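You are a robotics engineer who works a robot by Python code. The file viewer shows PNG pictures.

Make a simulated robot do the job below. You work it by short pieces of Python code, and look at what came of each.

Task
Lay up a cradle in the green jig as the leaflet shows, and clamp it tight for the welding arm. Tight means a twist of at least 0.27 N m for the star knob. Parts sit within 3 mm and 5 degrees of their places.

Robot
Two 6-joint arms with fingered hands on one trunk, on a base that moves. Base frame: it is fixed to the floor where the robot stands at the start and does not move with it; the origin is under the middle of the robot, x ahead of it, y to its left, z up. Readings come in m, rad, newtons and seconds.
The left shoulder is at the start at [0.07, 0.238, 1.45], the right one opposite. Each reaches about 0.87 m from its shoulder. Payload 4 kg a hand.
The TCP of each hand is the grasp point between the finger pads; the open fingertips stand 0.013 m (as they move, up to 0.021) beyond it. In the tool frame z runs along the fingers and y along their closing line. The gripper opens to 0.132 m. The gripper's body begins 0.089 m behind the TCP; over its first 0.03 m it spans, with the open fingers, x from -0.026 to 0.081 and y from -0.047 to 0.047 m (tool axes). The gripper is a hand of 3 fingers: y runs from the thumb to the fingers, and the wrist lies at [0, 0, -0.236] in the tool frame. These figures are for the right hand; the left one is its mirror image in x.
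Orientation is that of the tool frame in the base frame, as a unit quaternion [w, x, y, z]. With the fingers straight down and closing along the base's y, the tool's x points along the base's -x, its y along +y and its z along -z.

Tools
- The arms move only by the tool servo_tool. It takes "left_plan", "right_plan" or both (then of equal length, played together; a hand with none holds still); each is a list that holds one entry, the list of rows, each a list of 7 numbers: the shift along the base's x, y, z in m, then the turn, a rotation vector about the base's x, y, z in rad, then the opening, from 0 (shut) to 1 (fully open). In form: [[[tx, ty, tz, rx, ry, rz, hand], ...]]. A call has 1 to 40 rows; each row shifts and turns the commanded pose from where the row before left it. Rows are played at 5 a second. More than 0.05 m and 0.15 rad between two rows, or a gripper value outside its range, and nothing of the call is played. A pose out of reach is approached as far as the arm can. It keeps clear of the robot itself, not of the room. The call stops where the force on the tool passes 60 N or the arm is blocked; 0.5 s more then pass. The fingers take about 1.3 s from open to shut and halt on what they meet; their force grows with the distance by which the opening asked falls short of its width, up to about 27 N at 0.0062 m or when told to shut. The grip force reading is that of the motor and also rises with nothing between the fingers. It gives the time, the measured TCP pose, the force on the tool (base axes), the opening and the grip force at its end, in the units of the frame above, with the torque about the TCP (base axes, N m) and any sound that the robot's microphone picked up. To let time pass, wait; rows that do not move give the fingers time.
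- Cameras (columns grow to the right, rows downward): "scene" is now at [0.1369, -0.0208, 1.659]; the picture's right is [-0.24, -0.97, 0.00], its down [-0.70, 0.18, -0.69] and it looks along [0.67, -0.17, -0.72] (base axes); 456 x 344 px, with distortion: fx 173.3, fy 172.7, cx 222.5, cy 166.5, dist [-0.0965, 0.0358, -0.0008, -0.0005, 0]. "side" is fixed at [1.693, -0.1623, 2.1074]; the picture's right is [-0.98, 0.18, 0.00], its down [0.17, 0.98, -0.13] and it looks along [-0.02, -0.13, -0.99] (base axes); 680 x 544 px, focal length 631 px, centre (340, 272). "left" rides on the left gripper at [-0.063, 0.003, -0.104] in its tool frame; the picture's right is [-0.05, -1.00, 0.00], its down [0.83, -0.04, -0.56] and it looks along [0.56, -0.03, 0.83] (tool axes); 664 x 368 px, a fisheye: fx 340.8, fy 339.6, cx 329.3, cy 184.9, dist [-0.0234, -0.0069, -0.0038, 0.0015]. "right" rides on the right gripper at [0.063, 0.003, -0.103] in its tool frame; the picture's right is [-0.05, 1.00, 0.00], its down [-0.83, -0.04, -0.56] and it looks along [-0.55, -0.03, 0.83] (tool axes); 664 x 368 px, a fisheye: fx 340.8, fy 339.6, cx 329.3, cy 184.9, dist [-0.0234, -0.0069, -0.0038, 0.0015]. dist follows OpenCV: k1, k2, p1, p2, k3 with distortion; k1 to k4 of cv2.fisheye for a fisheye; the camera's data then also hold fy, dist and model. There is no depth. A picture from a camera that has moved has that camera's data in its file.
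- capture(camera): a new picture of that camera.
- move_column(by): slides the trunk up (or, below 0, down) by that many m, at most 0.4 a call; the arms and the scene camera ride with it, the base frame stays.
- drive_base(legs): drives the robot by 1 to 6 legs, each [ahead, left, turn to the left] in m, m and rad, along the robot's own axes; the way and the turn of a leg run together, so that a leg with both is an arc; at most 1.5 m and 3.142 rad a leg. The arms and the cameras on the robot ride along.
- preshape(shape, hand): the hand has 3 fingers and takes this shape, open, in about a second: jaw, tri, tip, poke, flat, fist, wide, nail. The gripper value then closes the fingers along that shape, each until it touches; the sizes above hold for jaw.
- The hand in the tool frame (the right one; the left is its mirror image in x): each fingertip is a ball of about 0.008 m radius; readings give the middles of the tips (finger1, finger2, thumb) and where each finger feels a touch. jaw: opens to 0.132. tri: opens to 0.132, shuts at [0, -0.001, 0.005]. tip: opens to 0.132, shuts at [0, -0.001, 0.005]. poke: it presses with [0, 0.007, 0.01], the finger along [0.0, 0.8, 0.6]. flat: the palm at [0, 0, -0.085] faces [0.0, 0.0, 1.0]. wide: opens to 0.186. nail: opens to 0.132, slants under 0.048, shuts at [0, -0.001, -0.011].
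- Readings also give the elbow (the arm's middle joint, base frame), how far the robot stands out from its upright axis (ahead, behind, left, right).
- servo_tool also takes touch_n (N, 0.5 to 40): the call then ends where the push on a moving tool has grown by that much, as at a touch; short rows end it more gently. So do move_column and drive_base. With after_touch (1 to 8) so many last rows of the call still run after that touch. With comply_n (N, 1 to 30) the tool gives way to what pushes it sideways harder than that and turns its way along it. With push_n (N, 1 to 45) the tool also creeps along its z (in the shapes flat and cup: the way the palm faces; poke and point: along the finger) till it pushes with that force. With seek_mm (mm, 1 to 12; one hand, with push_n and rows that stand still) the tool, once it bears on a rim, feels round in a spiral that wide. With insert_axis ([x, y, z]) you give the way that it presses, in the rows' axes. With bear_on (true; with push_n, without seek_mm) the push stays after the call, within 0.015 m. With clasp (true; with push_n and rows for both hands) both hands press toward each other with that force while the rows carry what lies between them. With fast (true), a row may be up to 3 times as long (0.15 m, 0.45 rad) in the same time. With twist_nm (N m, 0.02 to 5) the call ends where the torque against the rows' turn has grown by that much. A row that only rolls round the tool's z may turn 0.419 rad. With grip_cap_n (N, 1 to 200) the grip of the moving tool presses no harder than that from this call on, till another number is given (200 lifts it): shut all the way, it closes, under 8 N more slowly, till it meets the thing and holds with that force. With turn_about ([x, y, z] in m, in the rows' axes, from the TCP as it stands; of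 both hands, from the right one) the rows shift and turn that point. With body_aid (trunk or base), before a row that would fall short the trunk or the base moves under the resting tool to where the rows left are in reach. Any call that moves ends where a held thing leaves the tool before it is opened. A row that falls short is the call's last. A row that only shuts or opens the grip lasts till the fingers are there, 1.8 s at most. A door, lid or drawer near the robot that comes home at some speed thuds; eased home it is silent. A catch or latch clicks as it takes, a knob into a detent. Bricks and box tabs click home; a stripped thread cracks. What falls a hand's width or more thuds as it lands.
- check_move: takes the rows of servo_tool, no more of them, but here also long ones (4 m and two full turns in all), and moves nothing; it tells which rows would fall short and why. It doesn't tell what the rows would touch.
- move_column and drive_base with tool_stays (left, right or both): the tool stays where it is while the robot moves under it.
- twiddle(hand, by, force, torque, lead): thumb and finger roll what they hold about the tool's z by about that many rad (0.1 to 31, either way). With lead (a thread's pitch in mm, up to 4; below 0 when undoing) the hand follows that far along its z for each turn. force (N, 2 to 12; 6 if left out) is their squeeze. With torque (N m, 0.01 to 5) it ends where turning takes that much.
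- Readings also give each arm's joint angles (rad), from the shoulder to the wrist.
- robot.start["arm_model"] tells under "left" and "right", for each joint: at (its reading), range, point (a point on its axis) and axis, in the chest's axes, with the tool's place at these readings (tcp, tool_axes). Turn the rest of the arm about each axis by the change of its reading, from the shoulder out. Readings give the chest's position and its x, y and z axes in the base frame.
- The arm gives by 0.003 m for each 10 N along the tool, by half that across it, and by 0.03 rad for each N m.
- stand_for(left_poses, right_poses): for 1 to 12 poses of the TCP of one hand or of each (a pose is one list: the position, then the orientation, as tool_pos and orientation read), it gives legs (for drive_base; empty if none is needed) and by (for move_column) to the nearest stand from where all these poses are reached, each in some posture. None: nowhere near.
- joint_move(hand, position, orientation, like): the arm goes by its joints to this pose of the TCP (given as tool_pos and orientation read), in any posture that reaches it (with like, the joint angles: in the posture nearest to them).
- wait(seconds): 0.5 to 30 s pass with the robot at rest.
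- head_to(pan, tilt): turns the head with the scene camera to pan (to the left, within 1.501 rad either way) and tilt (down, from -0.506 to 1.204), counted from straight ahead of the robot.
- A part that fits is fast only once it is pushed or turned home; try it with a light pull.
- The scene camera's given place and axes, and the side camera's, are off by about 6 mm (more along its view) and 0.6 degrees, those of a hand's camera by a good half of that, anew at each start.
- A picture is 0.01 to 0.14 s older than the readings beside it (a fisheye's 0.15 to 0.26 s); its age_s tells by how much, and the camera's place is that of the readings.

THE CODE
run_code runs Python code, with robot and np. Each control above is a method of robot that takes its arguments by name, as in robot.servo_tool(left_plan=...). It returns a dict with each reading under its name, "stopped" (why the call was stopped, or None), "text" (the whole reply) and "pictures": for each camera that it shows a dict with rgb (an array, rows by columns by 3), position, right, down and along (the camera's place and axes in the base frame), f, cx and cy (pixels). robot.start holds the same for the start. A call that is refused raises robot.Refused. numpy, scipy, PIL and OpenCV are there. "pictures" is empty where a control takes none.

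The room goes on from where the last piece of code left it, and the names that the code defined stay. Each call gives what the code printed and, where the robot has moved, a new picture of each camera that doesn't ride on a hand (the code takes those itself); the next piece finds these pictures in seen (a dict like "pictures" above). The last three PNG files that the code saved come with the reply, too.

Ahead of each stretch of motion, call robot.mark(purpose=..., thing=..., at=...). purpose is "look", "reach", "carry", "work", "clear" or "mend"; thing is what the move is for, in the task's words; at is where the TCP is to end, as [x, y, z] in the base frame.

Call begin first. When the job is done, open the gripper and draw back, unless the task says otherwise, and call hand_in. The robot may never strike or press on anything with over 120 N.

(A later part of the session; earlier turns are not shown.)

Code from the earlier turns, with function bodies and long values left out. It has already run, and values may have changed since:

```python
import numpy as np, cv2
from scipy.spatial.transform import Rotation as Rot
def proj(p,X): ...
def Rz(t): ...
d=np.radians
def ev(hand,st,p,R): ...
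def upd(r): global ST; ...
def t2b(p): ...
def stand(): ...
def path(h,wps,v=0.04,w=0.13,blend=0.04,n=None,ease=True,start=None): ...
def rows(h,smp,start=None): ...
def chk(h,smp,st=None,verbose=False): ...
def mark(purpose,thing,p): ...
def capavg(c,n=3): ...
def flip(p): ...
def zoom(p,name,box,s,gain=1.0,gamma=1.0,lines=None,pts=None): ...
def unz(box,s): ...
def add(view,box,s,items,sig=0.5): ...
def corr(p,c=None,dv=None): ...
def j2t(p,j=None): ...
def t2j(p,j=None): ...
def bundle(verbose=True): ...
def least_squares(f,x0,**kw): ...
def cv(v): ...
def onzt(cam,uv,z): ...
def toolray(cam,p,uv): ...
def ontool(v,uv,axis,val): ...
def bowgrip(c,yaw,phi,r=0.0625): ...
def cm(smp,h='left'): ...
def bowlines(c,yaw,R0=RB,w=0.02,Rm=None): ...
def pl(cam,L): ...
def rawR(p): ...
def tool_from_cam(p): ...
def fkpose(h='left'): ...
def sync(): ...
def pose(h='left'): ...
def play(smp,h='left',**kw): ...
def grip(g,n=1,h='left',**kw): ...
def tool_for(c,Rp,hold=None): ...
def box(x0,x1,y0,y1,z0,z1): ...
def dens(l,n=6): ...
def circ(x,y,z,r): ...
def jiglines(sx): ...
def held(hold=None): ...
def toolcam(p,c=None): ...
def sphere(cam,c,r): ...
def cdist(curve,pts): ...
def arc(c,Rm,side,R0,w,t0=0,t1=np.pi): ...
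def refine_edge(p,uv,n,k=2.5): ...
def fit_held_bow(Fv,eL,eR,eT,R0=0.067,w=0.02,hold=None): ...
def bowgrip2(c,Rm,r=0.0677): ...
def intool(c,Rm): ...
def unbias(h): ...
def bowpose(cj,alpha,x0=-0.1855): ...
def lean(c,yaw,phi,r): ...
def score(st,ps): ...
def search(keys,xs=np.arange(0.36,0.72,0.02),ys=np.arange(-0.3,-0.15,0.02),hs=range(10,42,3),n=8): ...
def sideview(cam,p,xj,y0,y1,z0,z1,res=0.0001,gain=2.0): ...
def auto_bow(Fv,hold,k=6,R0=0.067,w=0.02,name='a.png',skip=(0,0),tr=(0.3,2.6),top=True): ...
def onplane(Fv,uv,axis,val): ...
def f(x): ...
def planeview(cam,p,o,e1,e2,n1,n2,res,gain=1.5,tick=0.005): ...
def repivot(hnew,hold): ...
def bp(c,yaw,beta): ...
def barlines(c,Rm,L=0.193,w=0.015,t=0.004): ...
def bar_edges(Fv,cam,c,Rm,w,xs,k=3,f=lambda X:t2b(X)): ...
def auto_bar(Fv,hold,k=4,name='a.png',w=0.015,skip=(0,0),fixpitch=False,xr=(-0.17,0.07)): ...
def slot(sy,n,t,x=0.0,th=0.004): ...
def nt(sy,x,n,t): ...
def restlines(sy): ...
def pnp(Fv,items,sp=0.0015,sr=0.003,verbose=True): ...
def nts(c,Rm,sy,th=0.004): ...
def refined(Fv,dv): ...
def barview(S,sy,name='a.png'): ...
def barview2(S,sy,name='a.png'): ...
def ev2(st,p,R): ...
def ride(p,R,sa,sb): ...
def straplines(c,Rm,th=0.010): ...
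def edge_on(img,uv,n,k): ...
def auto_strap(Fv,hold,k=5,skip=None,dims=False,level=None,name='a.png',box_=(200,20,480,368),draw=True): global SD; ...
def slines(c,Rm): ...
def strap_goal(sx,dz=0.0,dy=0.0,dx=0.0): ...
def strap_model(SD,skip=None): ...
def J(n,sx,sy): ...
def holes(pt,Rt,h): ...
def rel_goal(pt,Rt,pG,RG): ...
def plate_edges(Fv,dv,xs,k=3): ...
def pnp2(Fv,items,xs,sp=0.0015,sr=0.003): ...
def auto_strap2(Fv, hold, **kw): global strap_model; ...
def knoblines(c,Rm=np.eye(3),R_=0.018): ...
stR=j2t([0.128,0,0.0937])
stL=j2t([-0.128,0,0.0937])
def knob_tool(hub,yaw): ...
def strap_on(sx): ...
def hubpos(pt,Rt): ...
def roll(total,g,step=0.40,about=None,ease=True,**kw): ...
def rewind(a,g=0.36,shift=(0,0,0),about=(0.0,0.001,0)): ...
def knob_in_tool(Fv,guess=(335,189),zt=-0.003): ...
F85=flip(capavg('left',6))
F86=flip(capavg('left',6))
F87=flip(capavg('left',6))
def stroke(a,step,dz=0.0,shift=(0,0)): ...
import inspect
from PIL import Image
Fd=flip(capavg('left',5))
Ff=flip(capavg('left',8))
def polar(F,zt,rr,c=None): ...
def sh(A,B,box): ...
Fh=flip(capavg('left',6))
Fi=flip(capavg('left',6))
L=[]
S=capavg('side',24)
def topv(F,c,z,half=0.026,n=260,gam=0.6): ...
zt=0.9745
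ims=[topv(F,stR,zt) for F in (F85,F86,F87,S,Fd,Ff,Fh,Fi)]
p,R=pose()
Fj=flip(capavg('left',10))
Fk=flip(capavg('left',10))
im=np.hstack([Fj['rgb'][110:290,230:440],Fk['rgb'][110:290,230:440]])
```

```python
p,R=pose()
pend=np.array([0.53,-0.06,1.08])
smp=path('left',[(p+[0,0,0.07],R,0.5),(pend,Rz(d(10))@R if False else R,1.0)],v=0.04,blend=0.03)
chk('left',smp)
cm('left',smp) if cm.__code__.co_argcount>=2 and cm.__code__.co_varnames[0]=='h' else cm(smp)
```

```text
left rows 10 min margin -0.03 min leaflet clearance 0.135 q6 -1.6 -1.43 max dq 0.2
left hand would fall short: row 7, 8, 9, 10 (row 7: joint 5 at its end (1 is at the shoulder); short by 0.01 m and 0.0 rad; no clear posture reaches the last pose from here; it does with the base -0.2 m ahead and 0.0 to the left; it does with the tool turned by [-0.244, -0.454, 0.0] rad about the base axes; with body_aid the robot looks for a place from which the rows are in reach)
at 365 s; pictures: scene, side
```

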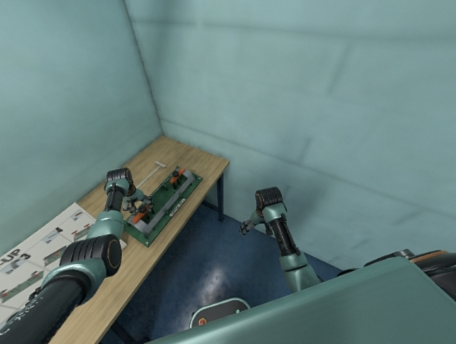

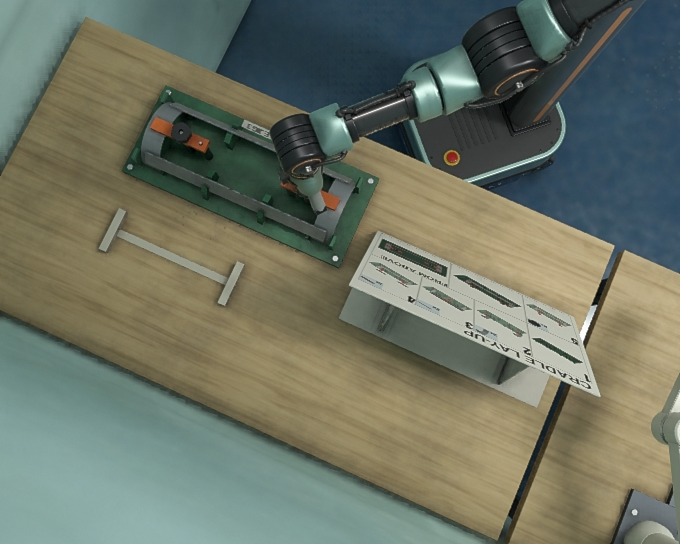

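```python
p,R=pose()
pend=np.array([0.50,-0.07,1.07])
Re=Rot.from_rotvec(np.array([0.85,-0.52,0])*d(24)).as_matrix()@R
smp=path('left',[(p+[0,0,0.065],R,0.5),(pend,Re,1.0)],v=0.04,blend=0.03)
chk('left',smp)
t=robot.check_move(left_plan=[rows('left',smp)])['text'].split('\n')[0]; print(t)
if 'fall short' not in t or 'no row' in t:
    mark('clear','second star knob',pend)
    r=play(smp)
    S=capavg('side',12)
    zoom(S,'fin.png',(110,70,400,285),4.5,1.0,0.75)
    Fz=flip(capavg('left',5)); Image.fromarray(Fz['rgb']).resize((1328,736),Image.LANCZOS).save('finh.png')
```

```text
left rows 10 min margin -0.40 min leaflet clearance 0.136 q6 -1.91 -1.44 max dq 0.28
left hand would fall short: row 7, 8, 9, 10 (row 7: the arm would meet the robot's body; short by 0.033 m and 0.052 rad; no clear posture reaches the last pose from here; it does with the base -0.071 m ahead and -0.071 to the left; it does with the tool turned by [-0.454, -0.14, -0.209] rad about the base axes; with body_aid the robot looks for a place from which the rows are in reach)
at 365 s; pictures: scene, side
```

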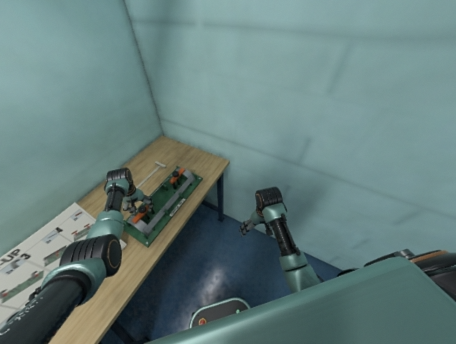

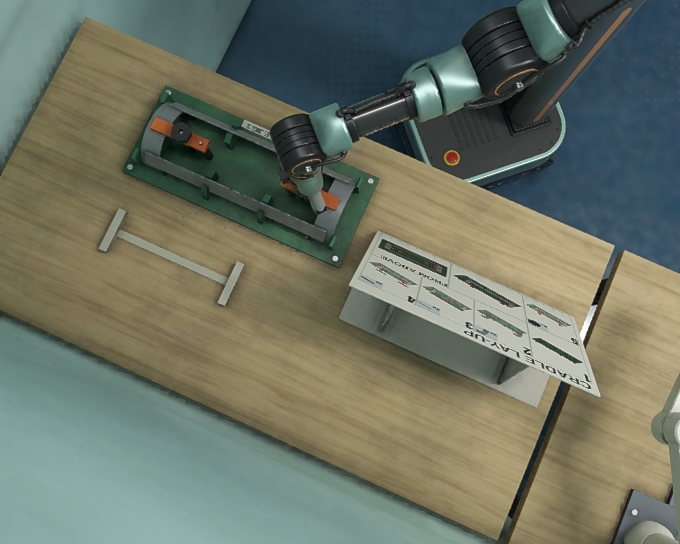

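```python
p,R=pose(); st=stand(); res=[]
for x in (0.46,0.50,0.55,0.60):
  for y in (0.0,-0.03,-0.06):
    for z in (1.03,1.06,1.09):
      for tilt in (0,10,20):
        Re=Rot.from_rotvec(np.array([0.6,-0.8,0])*d(tilt)).as_matrix()@R
        r=ev('left',st,np.array([x,y,z]),Re)
        if r is not None: res.append((round(r[0],2),round(r[1],3),x,y,z,tilt,r[2].round(2)))
res.sort(key=lambda a:-a[0])
for r in res[:6]: print(r)
print()
for r in [r for r in res if r[2]<=0.5 and r[4]>=1.06][:10]: print(r)
```

```text
(np.float64(0.38), np.float64(0.226), 0.46, 0.0, 1.03, 20, array([-0.21,  0.04,  0.  ,  2.13,  0.08, -1.58, -1.41]))
(np.float64(0.31), np.float64(0.241), 0.46, 0.0, 1.06, 20, array([-0.18,  0.04,  0.  ,  2.21,  0.08, -1.69, -1.4 ]))
(np.float64(0.31), np.float64(0.252), 0.46, -0.03, 1.03, 20, array([-0.28, -0.09,  0.  ,  2.19, -0.03, -1.57, -1.49]))
(np.float64(0.3), np.float64(0.228), 0.5, 0.0, 1.03, 20, array([-0.12, -0.1 ,  0.  ,  2.05, -0.05, -1.59, -1.48]))
(np.float64(0.29), np.float64(0.243), 0.5, 0.0, 1.06, 20, array([-0.09, -0.11,  0.  ,  2.12, -0.06, -1.69, -1.49]))
(np.float64(0.25), np.float64(0.267), 0.46, -0.03, 1.06, 20, array([-0.24, -0.1 ,  0.  ,  2.26, -0.05, -1.68, -1.5 ]))

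(np.float64(0.31), np.float64(0.241), 0.46, 0.0, 1.06, 20, array([-0.18,  0.04,  0.  ,  2.21,  0.08, -1.69, -1.4 ]))
(np.float64(0.29), np.float64(0.243), 0.5, 0.0, 1.06, 20, array([-0.09, -0.11,  0.  ,  2.12, -0.06, -1.69, -1.49]))
(np.float64(0.25), np.float64(0.267), 0.46, -0.03, 1.06, 20, array([-0.24, -0.1 ,  0.  ,  2.26, -0.05, -1.68, -1.5 ]))
(np.float64(0.22), np.float64(0.258), 0.5, 0.0, 1.09, 20, array([-0.05, -0.12,  0.  ,  2.18, -0.08, -1.79, -1.5 ]))
(np.float64(0.21), np.float64(0.256), 0.46, 0.0, 1.09, 20, array([-0.13,  0.05,  0.  ,  2.27,  0.09, -1.79, -1.39]))
(np.float64(0.18), np.float64(0.282), 0.46, -0.03, 1.09, 20, array([-0.2 , -0.12,  0.  ,  2.33, -0.06, -1.79, -1.51]))
(np.float64(0.14), np.float64(0.265), 0.5, -0.03, 1.06, 10, array([-0.02, -0.24,  0.  ,  2.07, -0.22, -1.87, -1.55]))
(np.float64(0.14), np.float64(0.269), 0.5, -0.03, 1.06, 20, array([-0.16, -0.26,  0.  ,  2.17, -0.18, -1.66, -1.58]))
(np.float64(0.13), np.float64(0.287), 0.46, -0.06, 1.06, 10, array([-0.18, -0.27,  0.  ,  2.22, -0.25, -1.86, -1.61]))
(np.float64(0.12), np.float64(0.239), 0.5, 0.0, 1.06, 10, array([ 0.05, -0.12,  0.  ,  2.01, -0.1 , -1.88, -1.48]))
at 365 s; pictures: none, as the robot has not moved
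```

```python
p,R=pose()
pend=np.array([0.45,-0.01,1.06])
Re=Rot.from_rotvec(np.array([0.6,-0.8,0])*d(20)).as_matrix()@R
smp=path('left',[(p+[0,0,0.065],R,0.5),(pend,Re,1.0)],v=0.04,blend=0.03)
chk('left',smp)
t=robot.check_move(left_plan=[rows('left',smp)])['text'].split('\n')[0]; print(t)
if 'would fall short' not in t:
    mark('clear','second star knob',pend)
    r=play(smp)
    S=capavg('side',12)
    zoom(S,'fin.png',(110,70,400,285),4.5,1.0,0.75)
    Fz=flip(capavg('left',5)); Image.fromarray(Fz['rgb']).resize((1328,736),Image.LANCZOS).save('finh.png')
```

```text
left rows 10 min margin 0.21 min leaflet clearance 0.135 q6 -1.47 -1.4 max dq 0.28
every row is in reach
t 367.6 stop: None | p [ 0.4483 -0.0101  1.0613] rpy [   5.15   19.11 -128.22] F [ 0.4515 -0.6604 -0.4   ] T [-0.0217 -0.0391  0.02  ] gap 0.1313 grip 0.0 zc 1.4896
   err to aim mm [-1.7 -0.1  1.3] deg [ 0.05 -0.07  0.11] | reading-cam [-0.3 -0.6 -1.8]
at 368 s; pictures: scene, side, fin.png, finh.png
```

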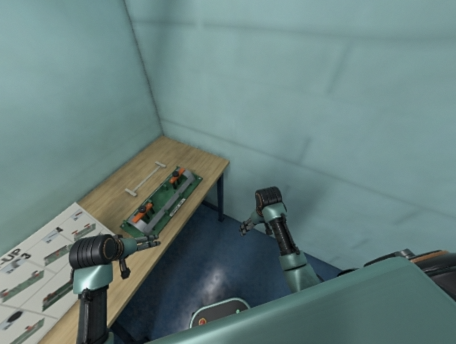

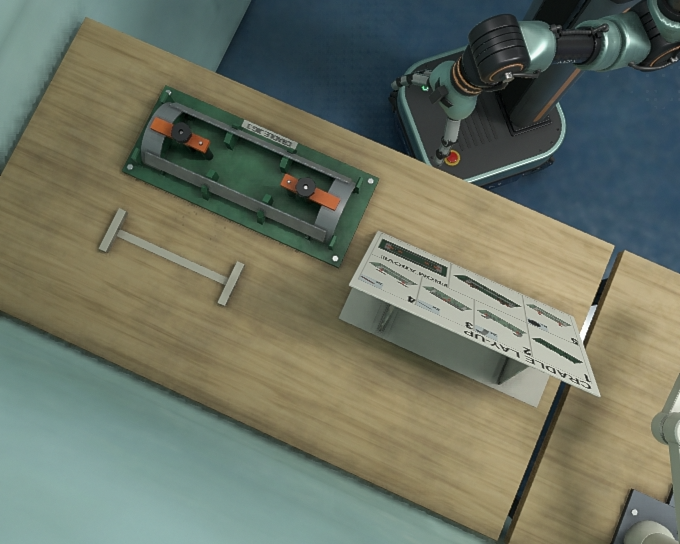

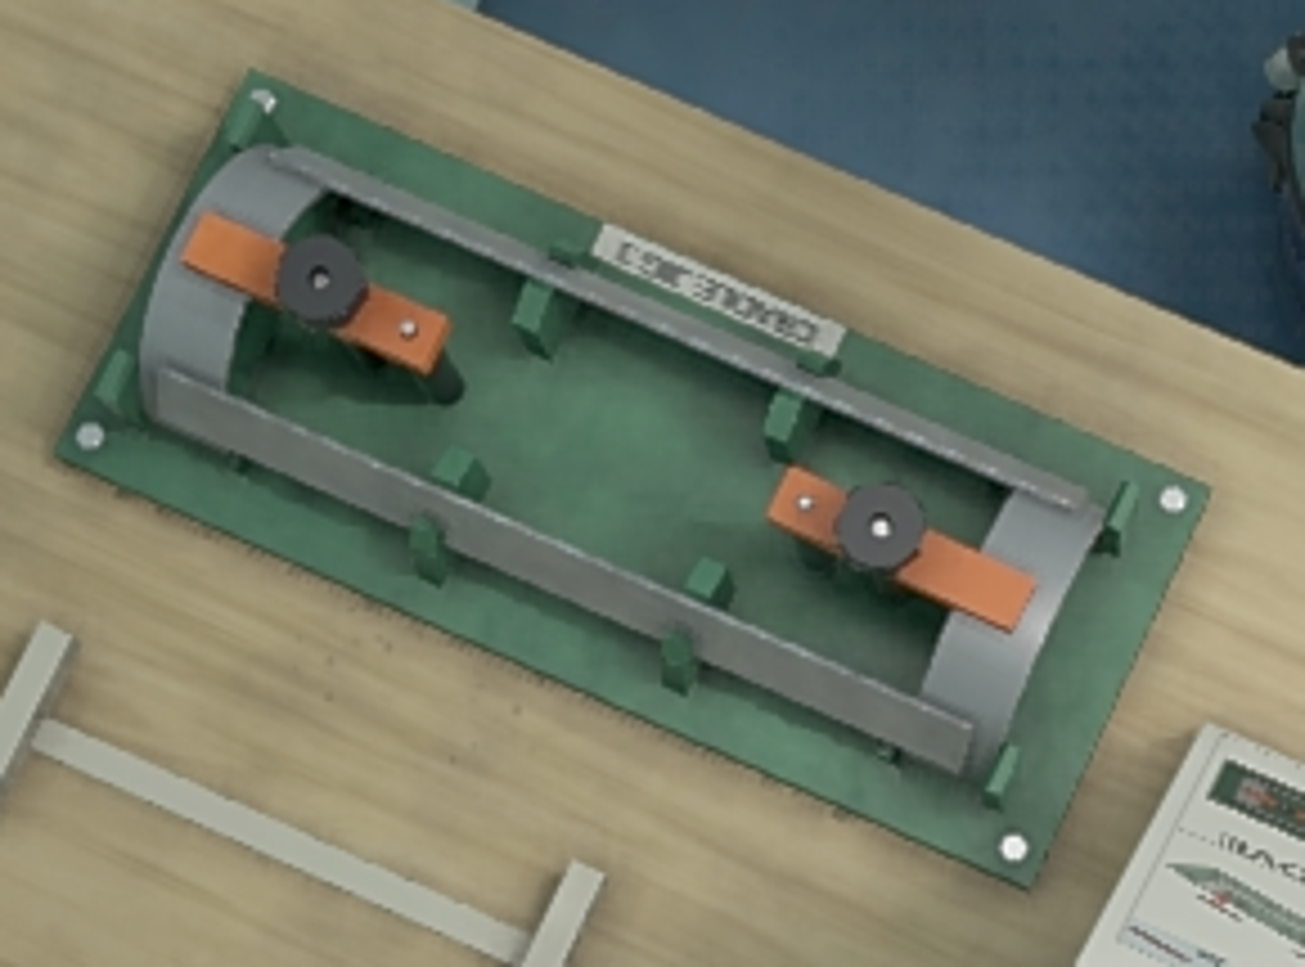

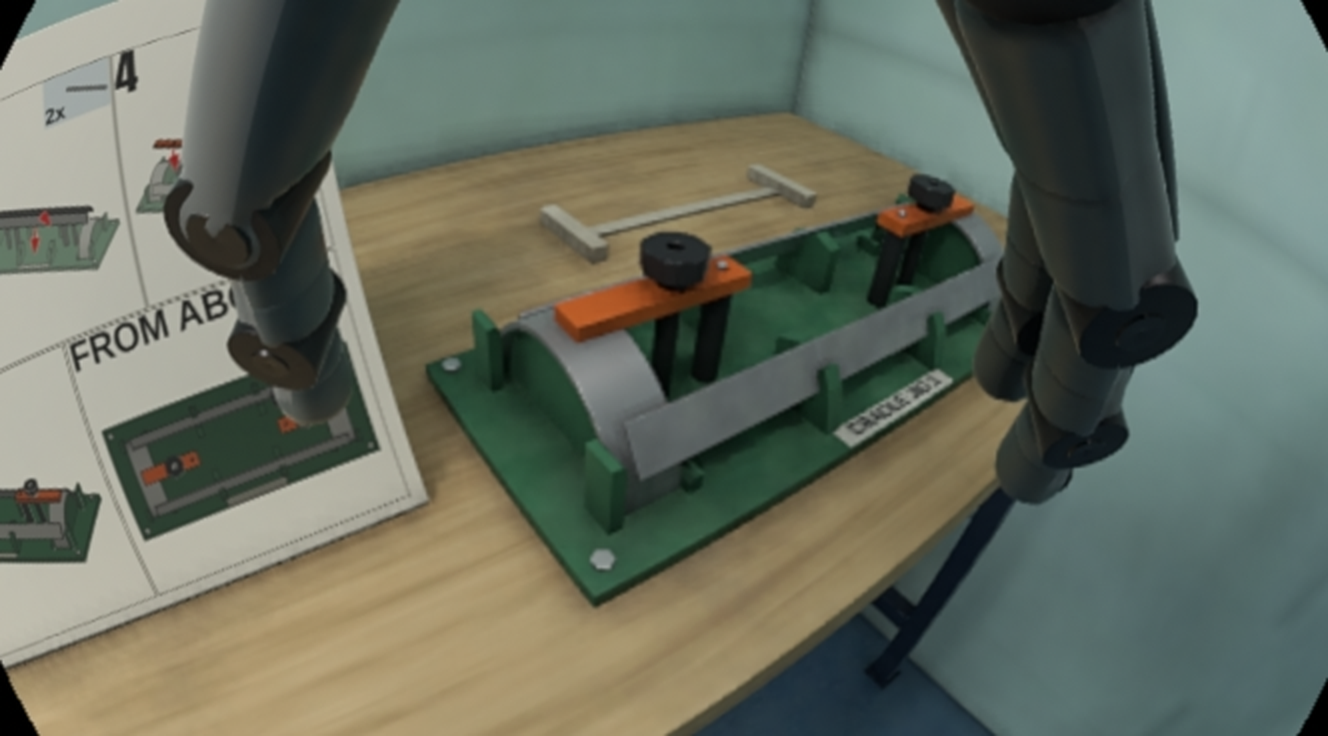

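```python
barview2(S,1,'b1.png'); barview2(S,-1,'b2.png')
a=Image.open('b1.png'); b=Image.open('b2.png'); W=max(a.width,b.width)
c=Image.new('RGB',(W,a.height+b.height)); c.paste(a,(0,0)); c.paste(b,(0,a.height)); c.save('bars.png')
q=corr(S); L=[]
for sx in(-1,1):
    for l in list(strap_on(sx))+list(jiglines(sx)):
        L.append(proj(q,np.array([t2b(x) for x in np.array(l)])))
zoom(S,'ov.png',(110,70,400,285),4.5,1.0,0.75,lines=L)
import os; os.remove('b1.png'); os.remove('b2.png')
```

```text
at 368 s; pictures: bars.png, ov.png
```

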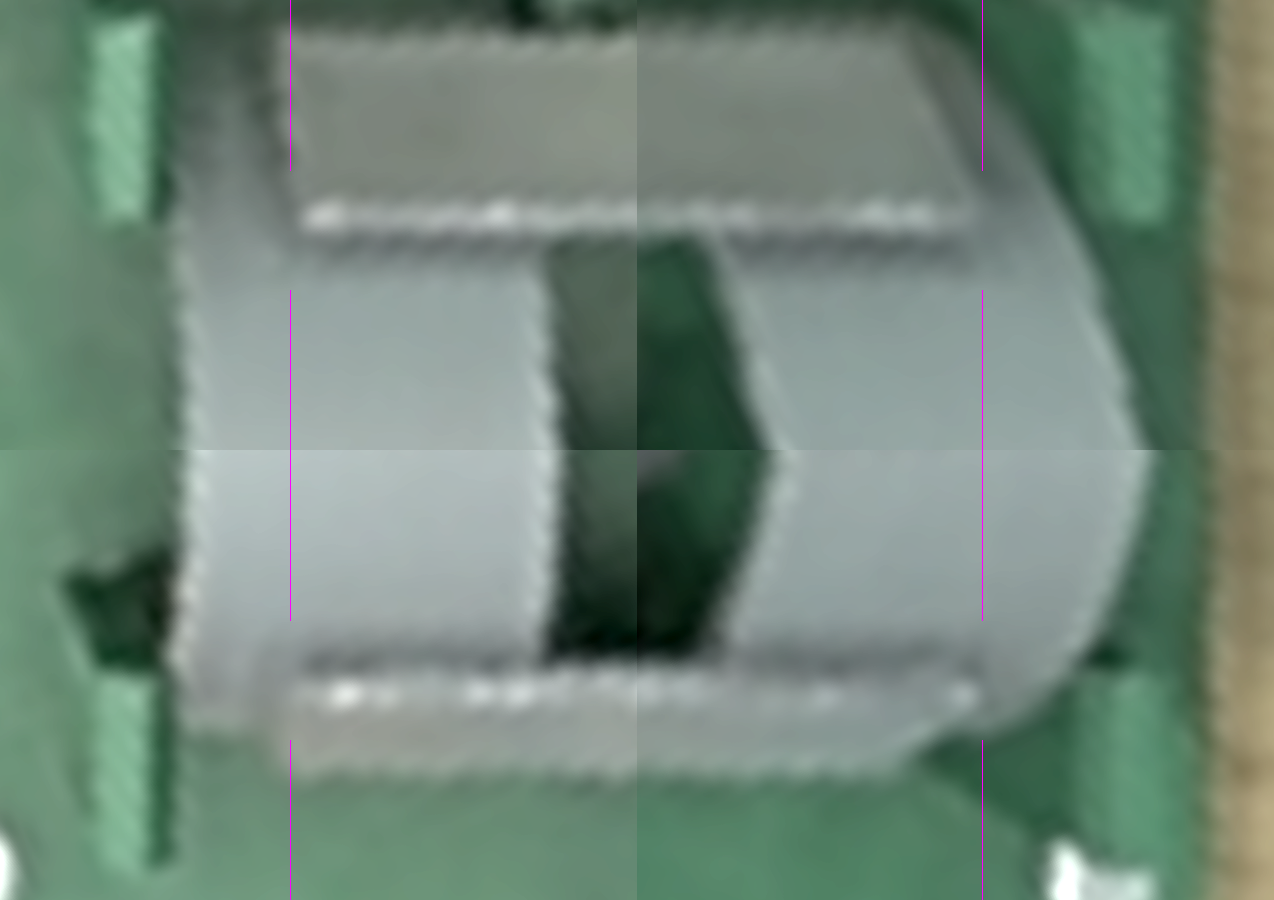

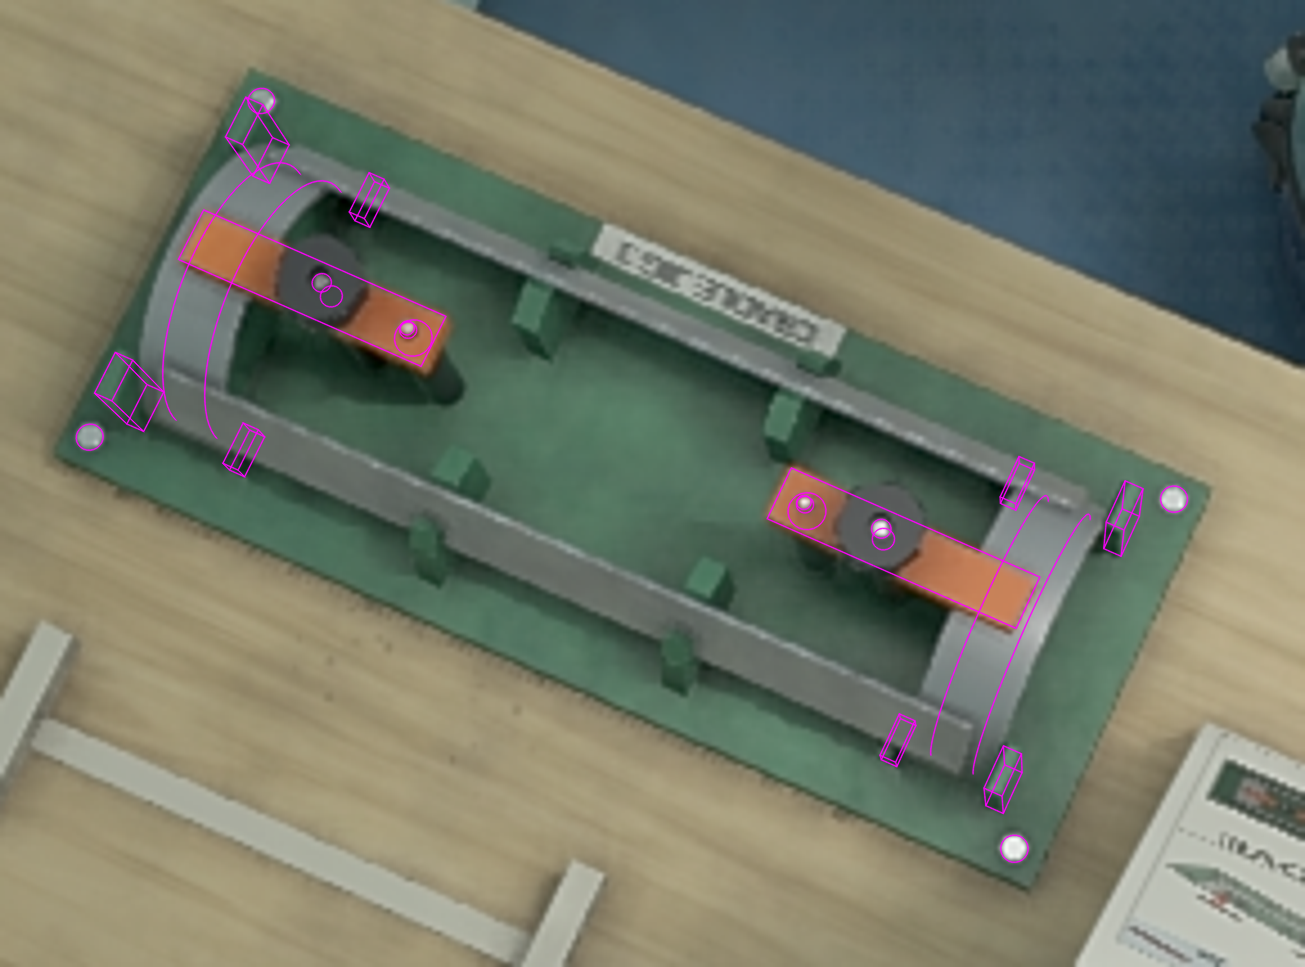

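Request:
hand_in()

```text
Handed in.
```

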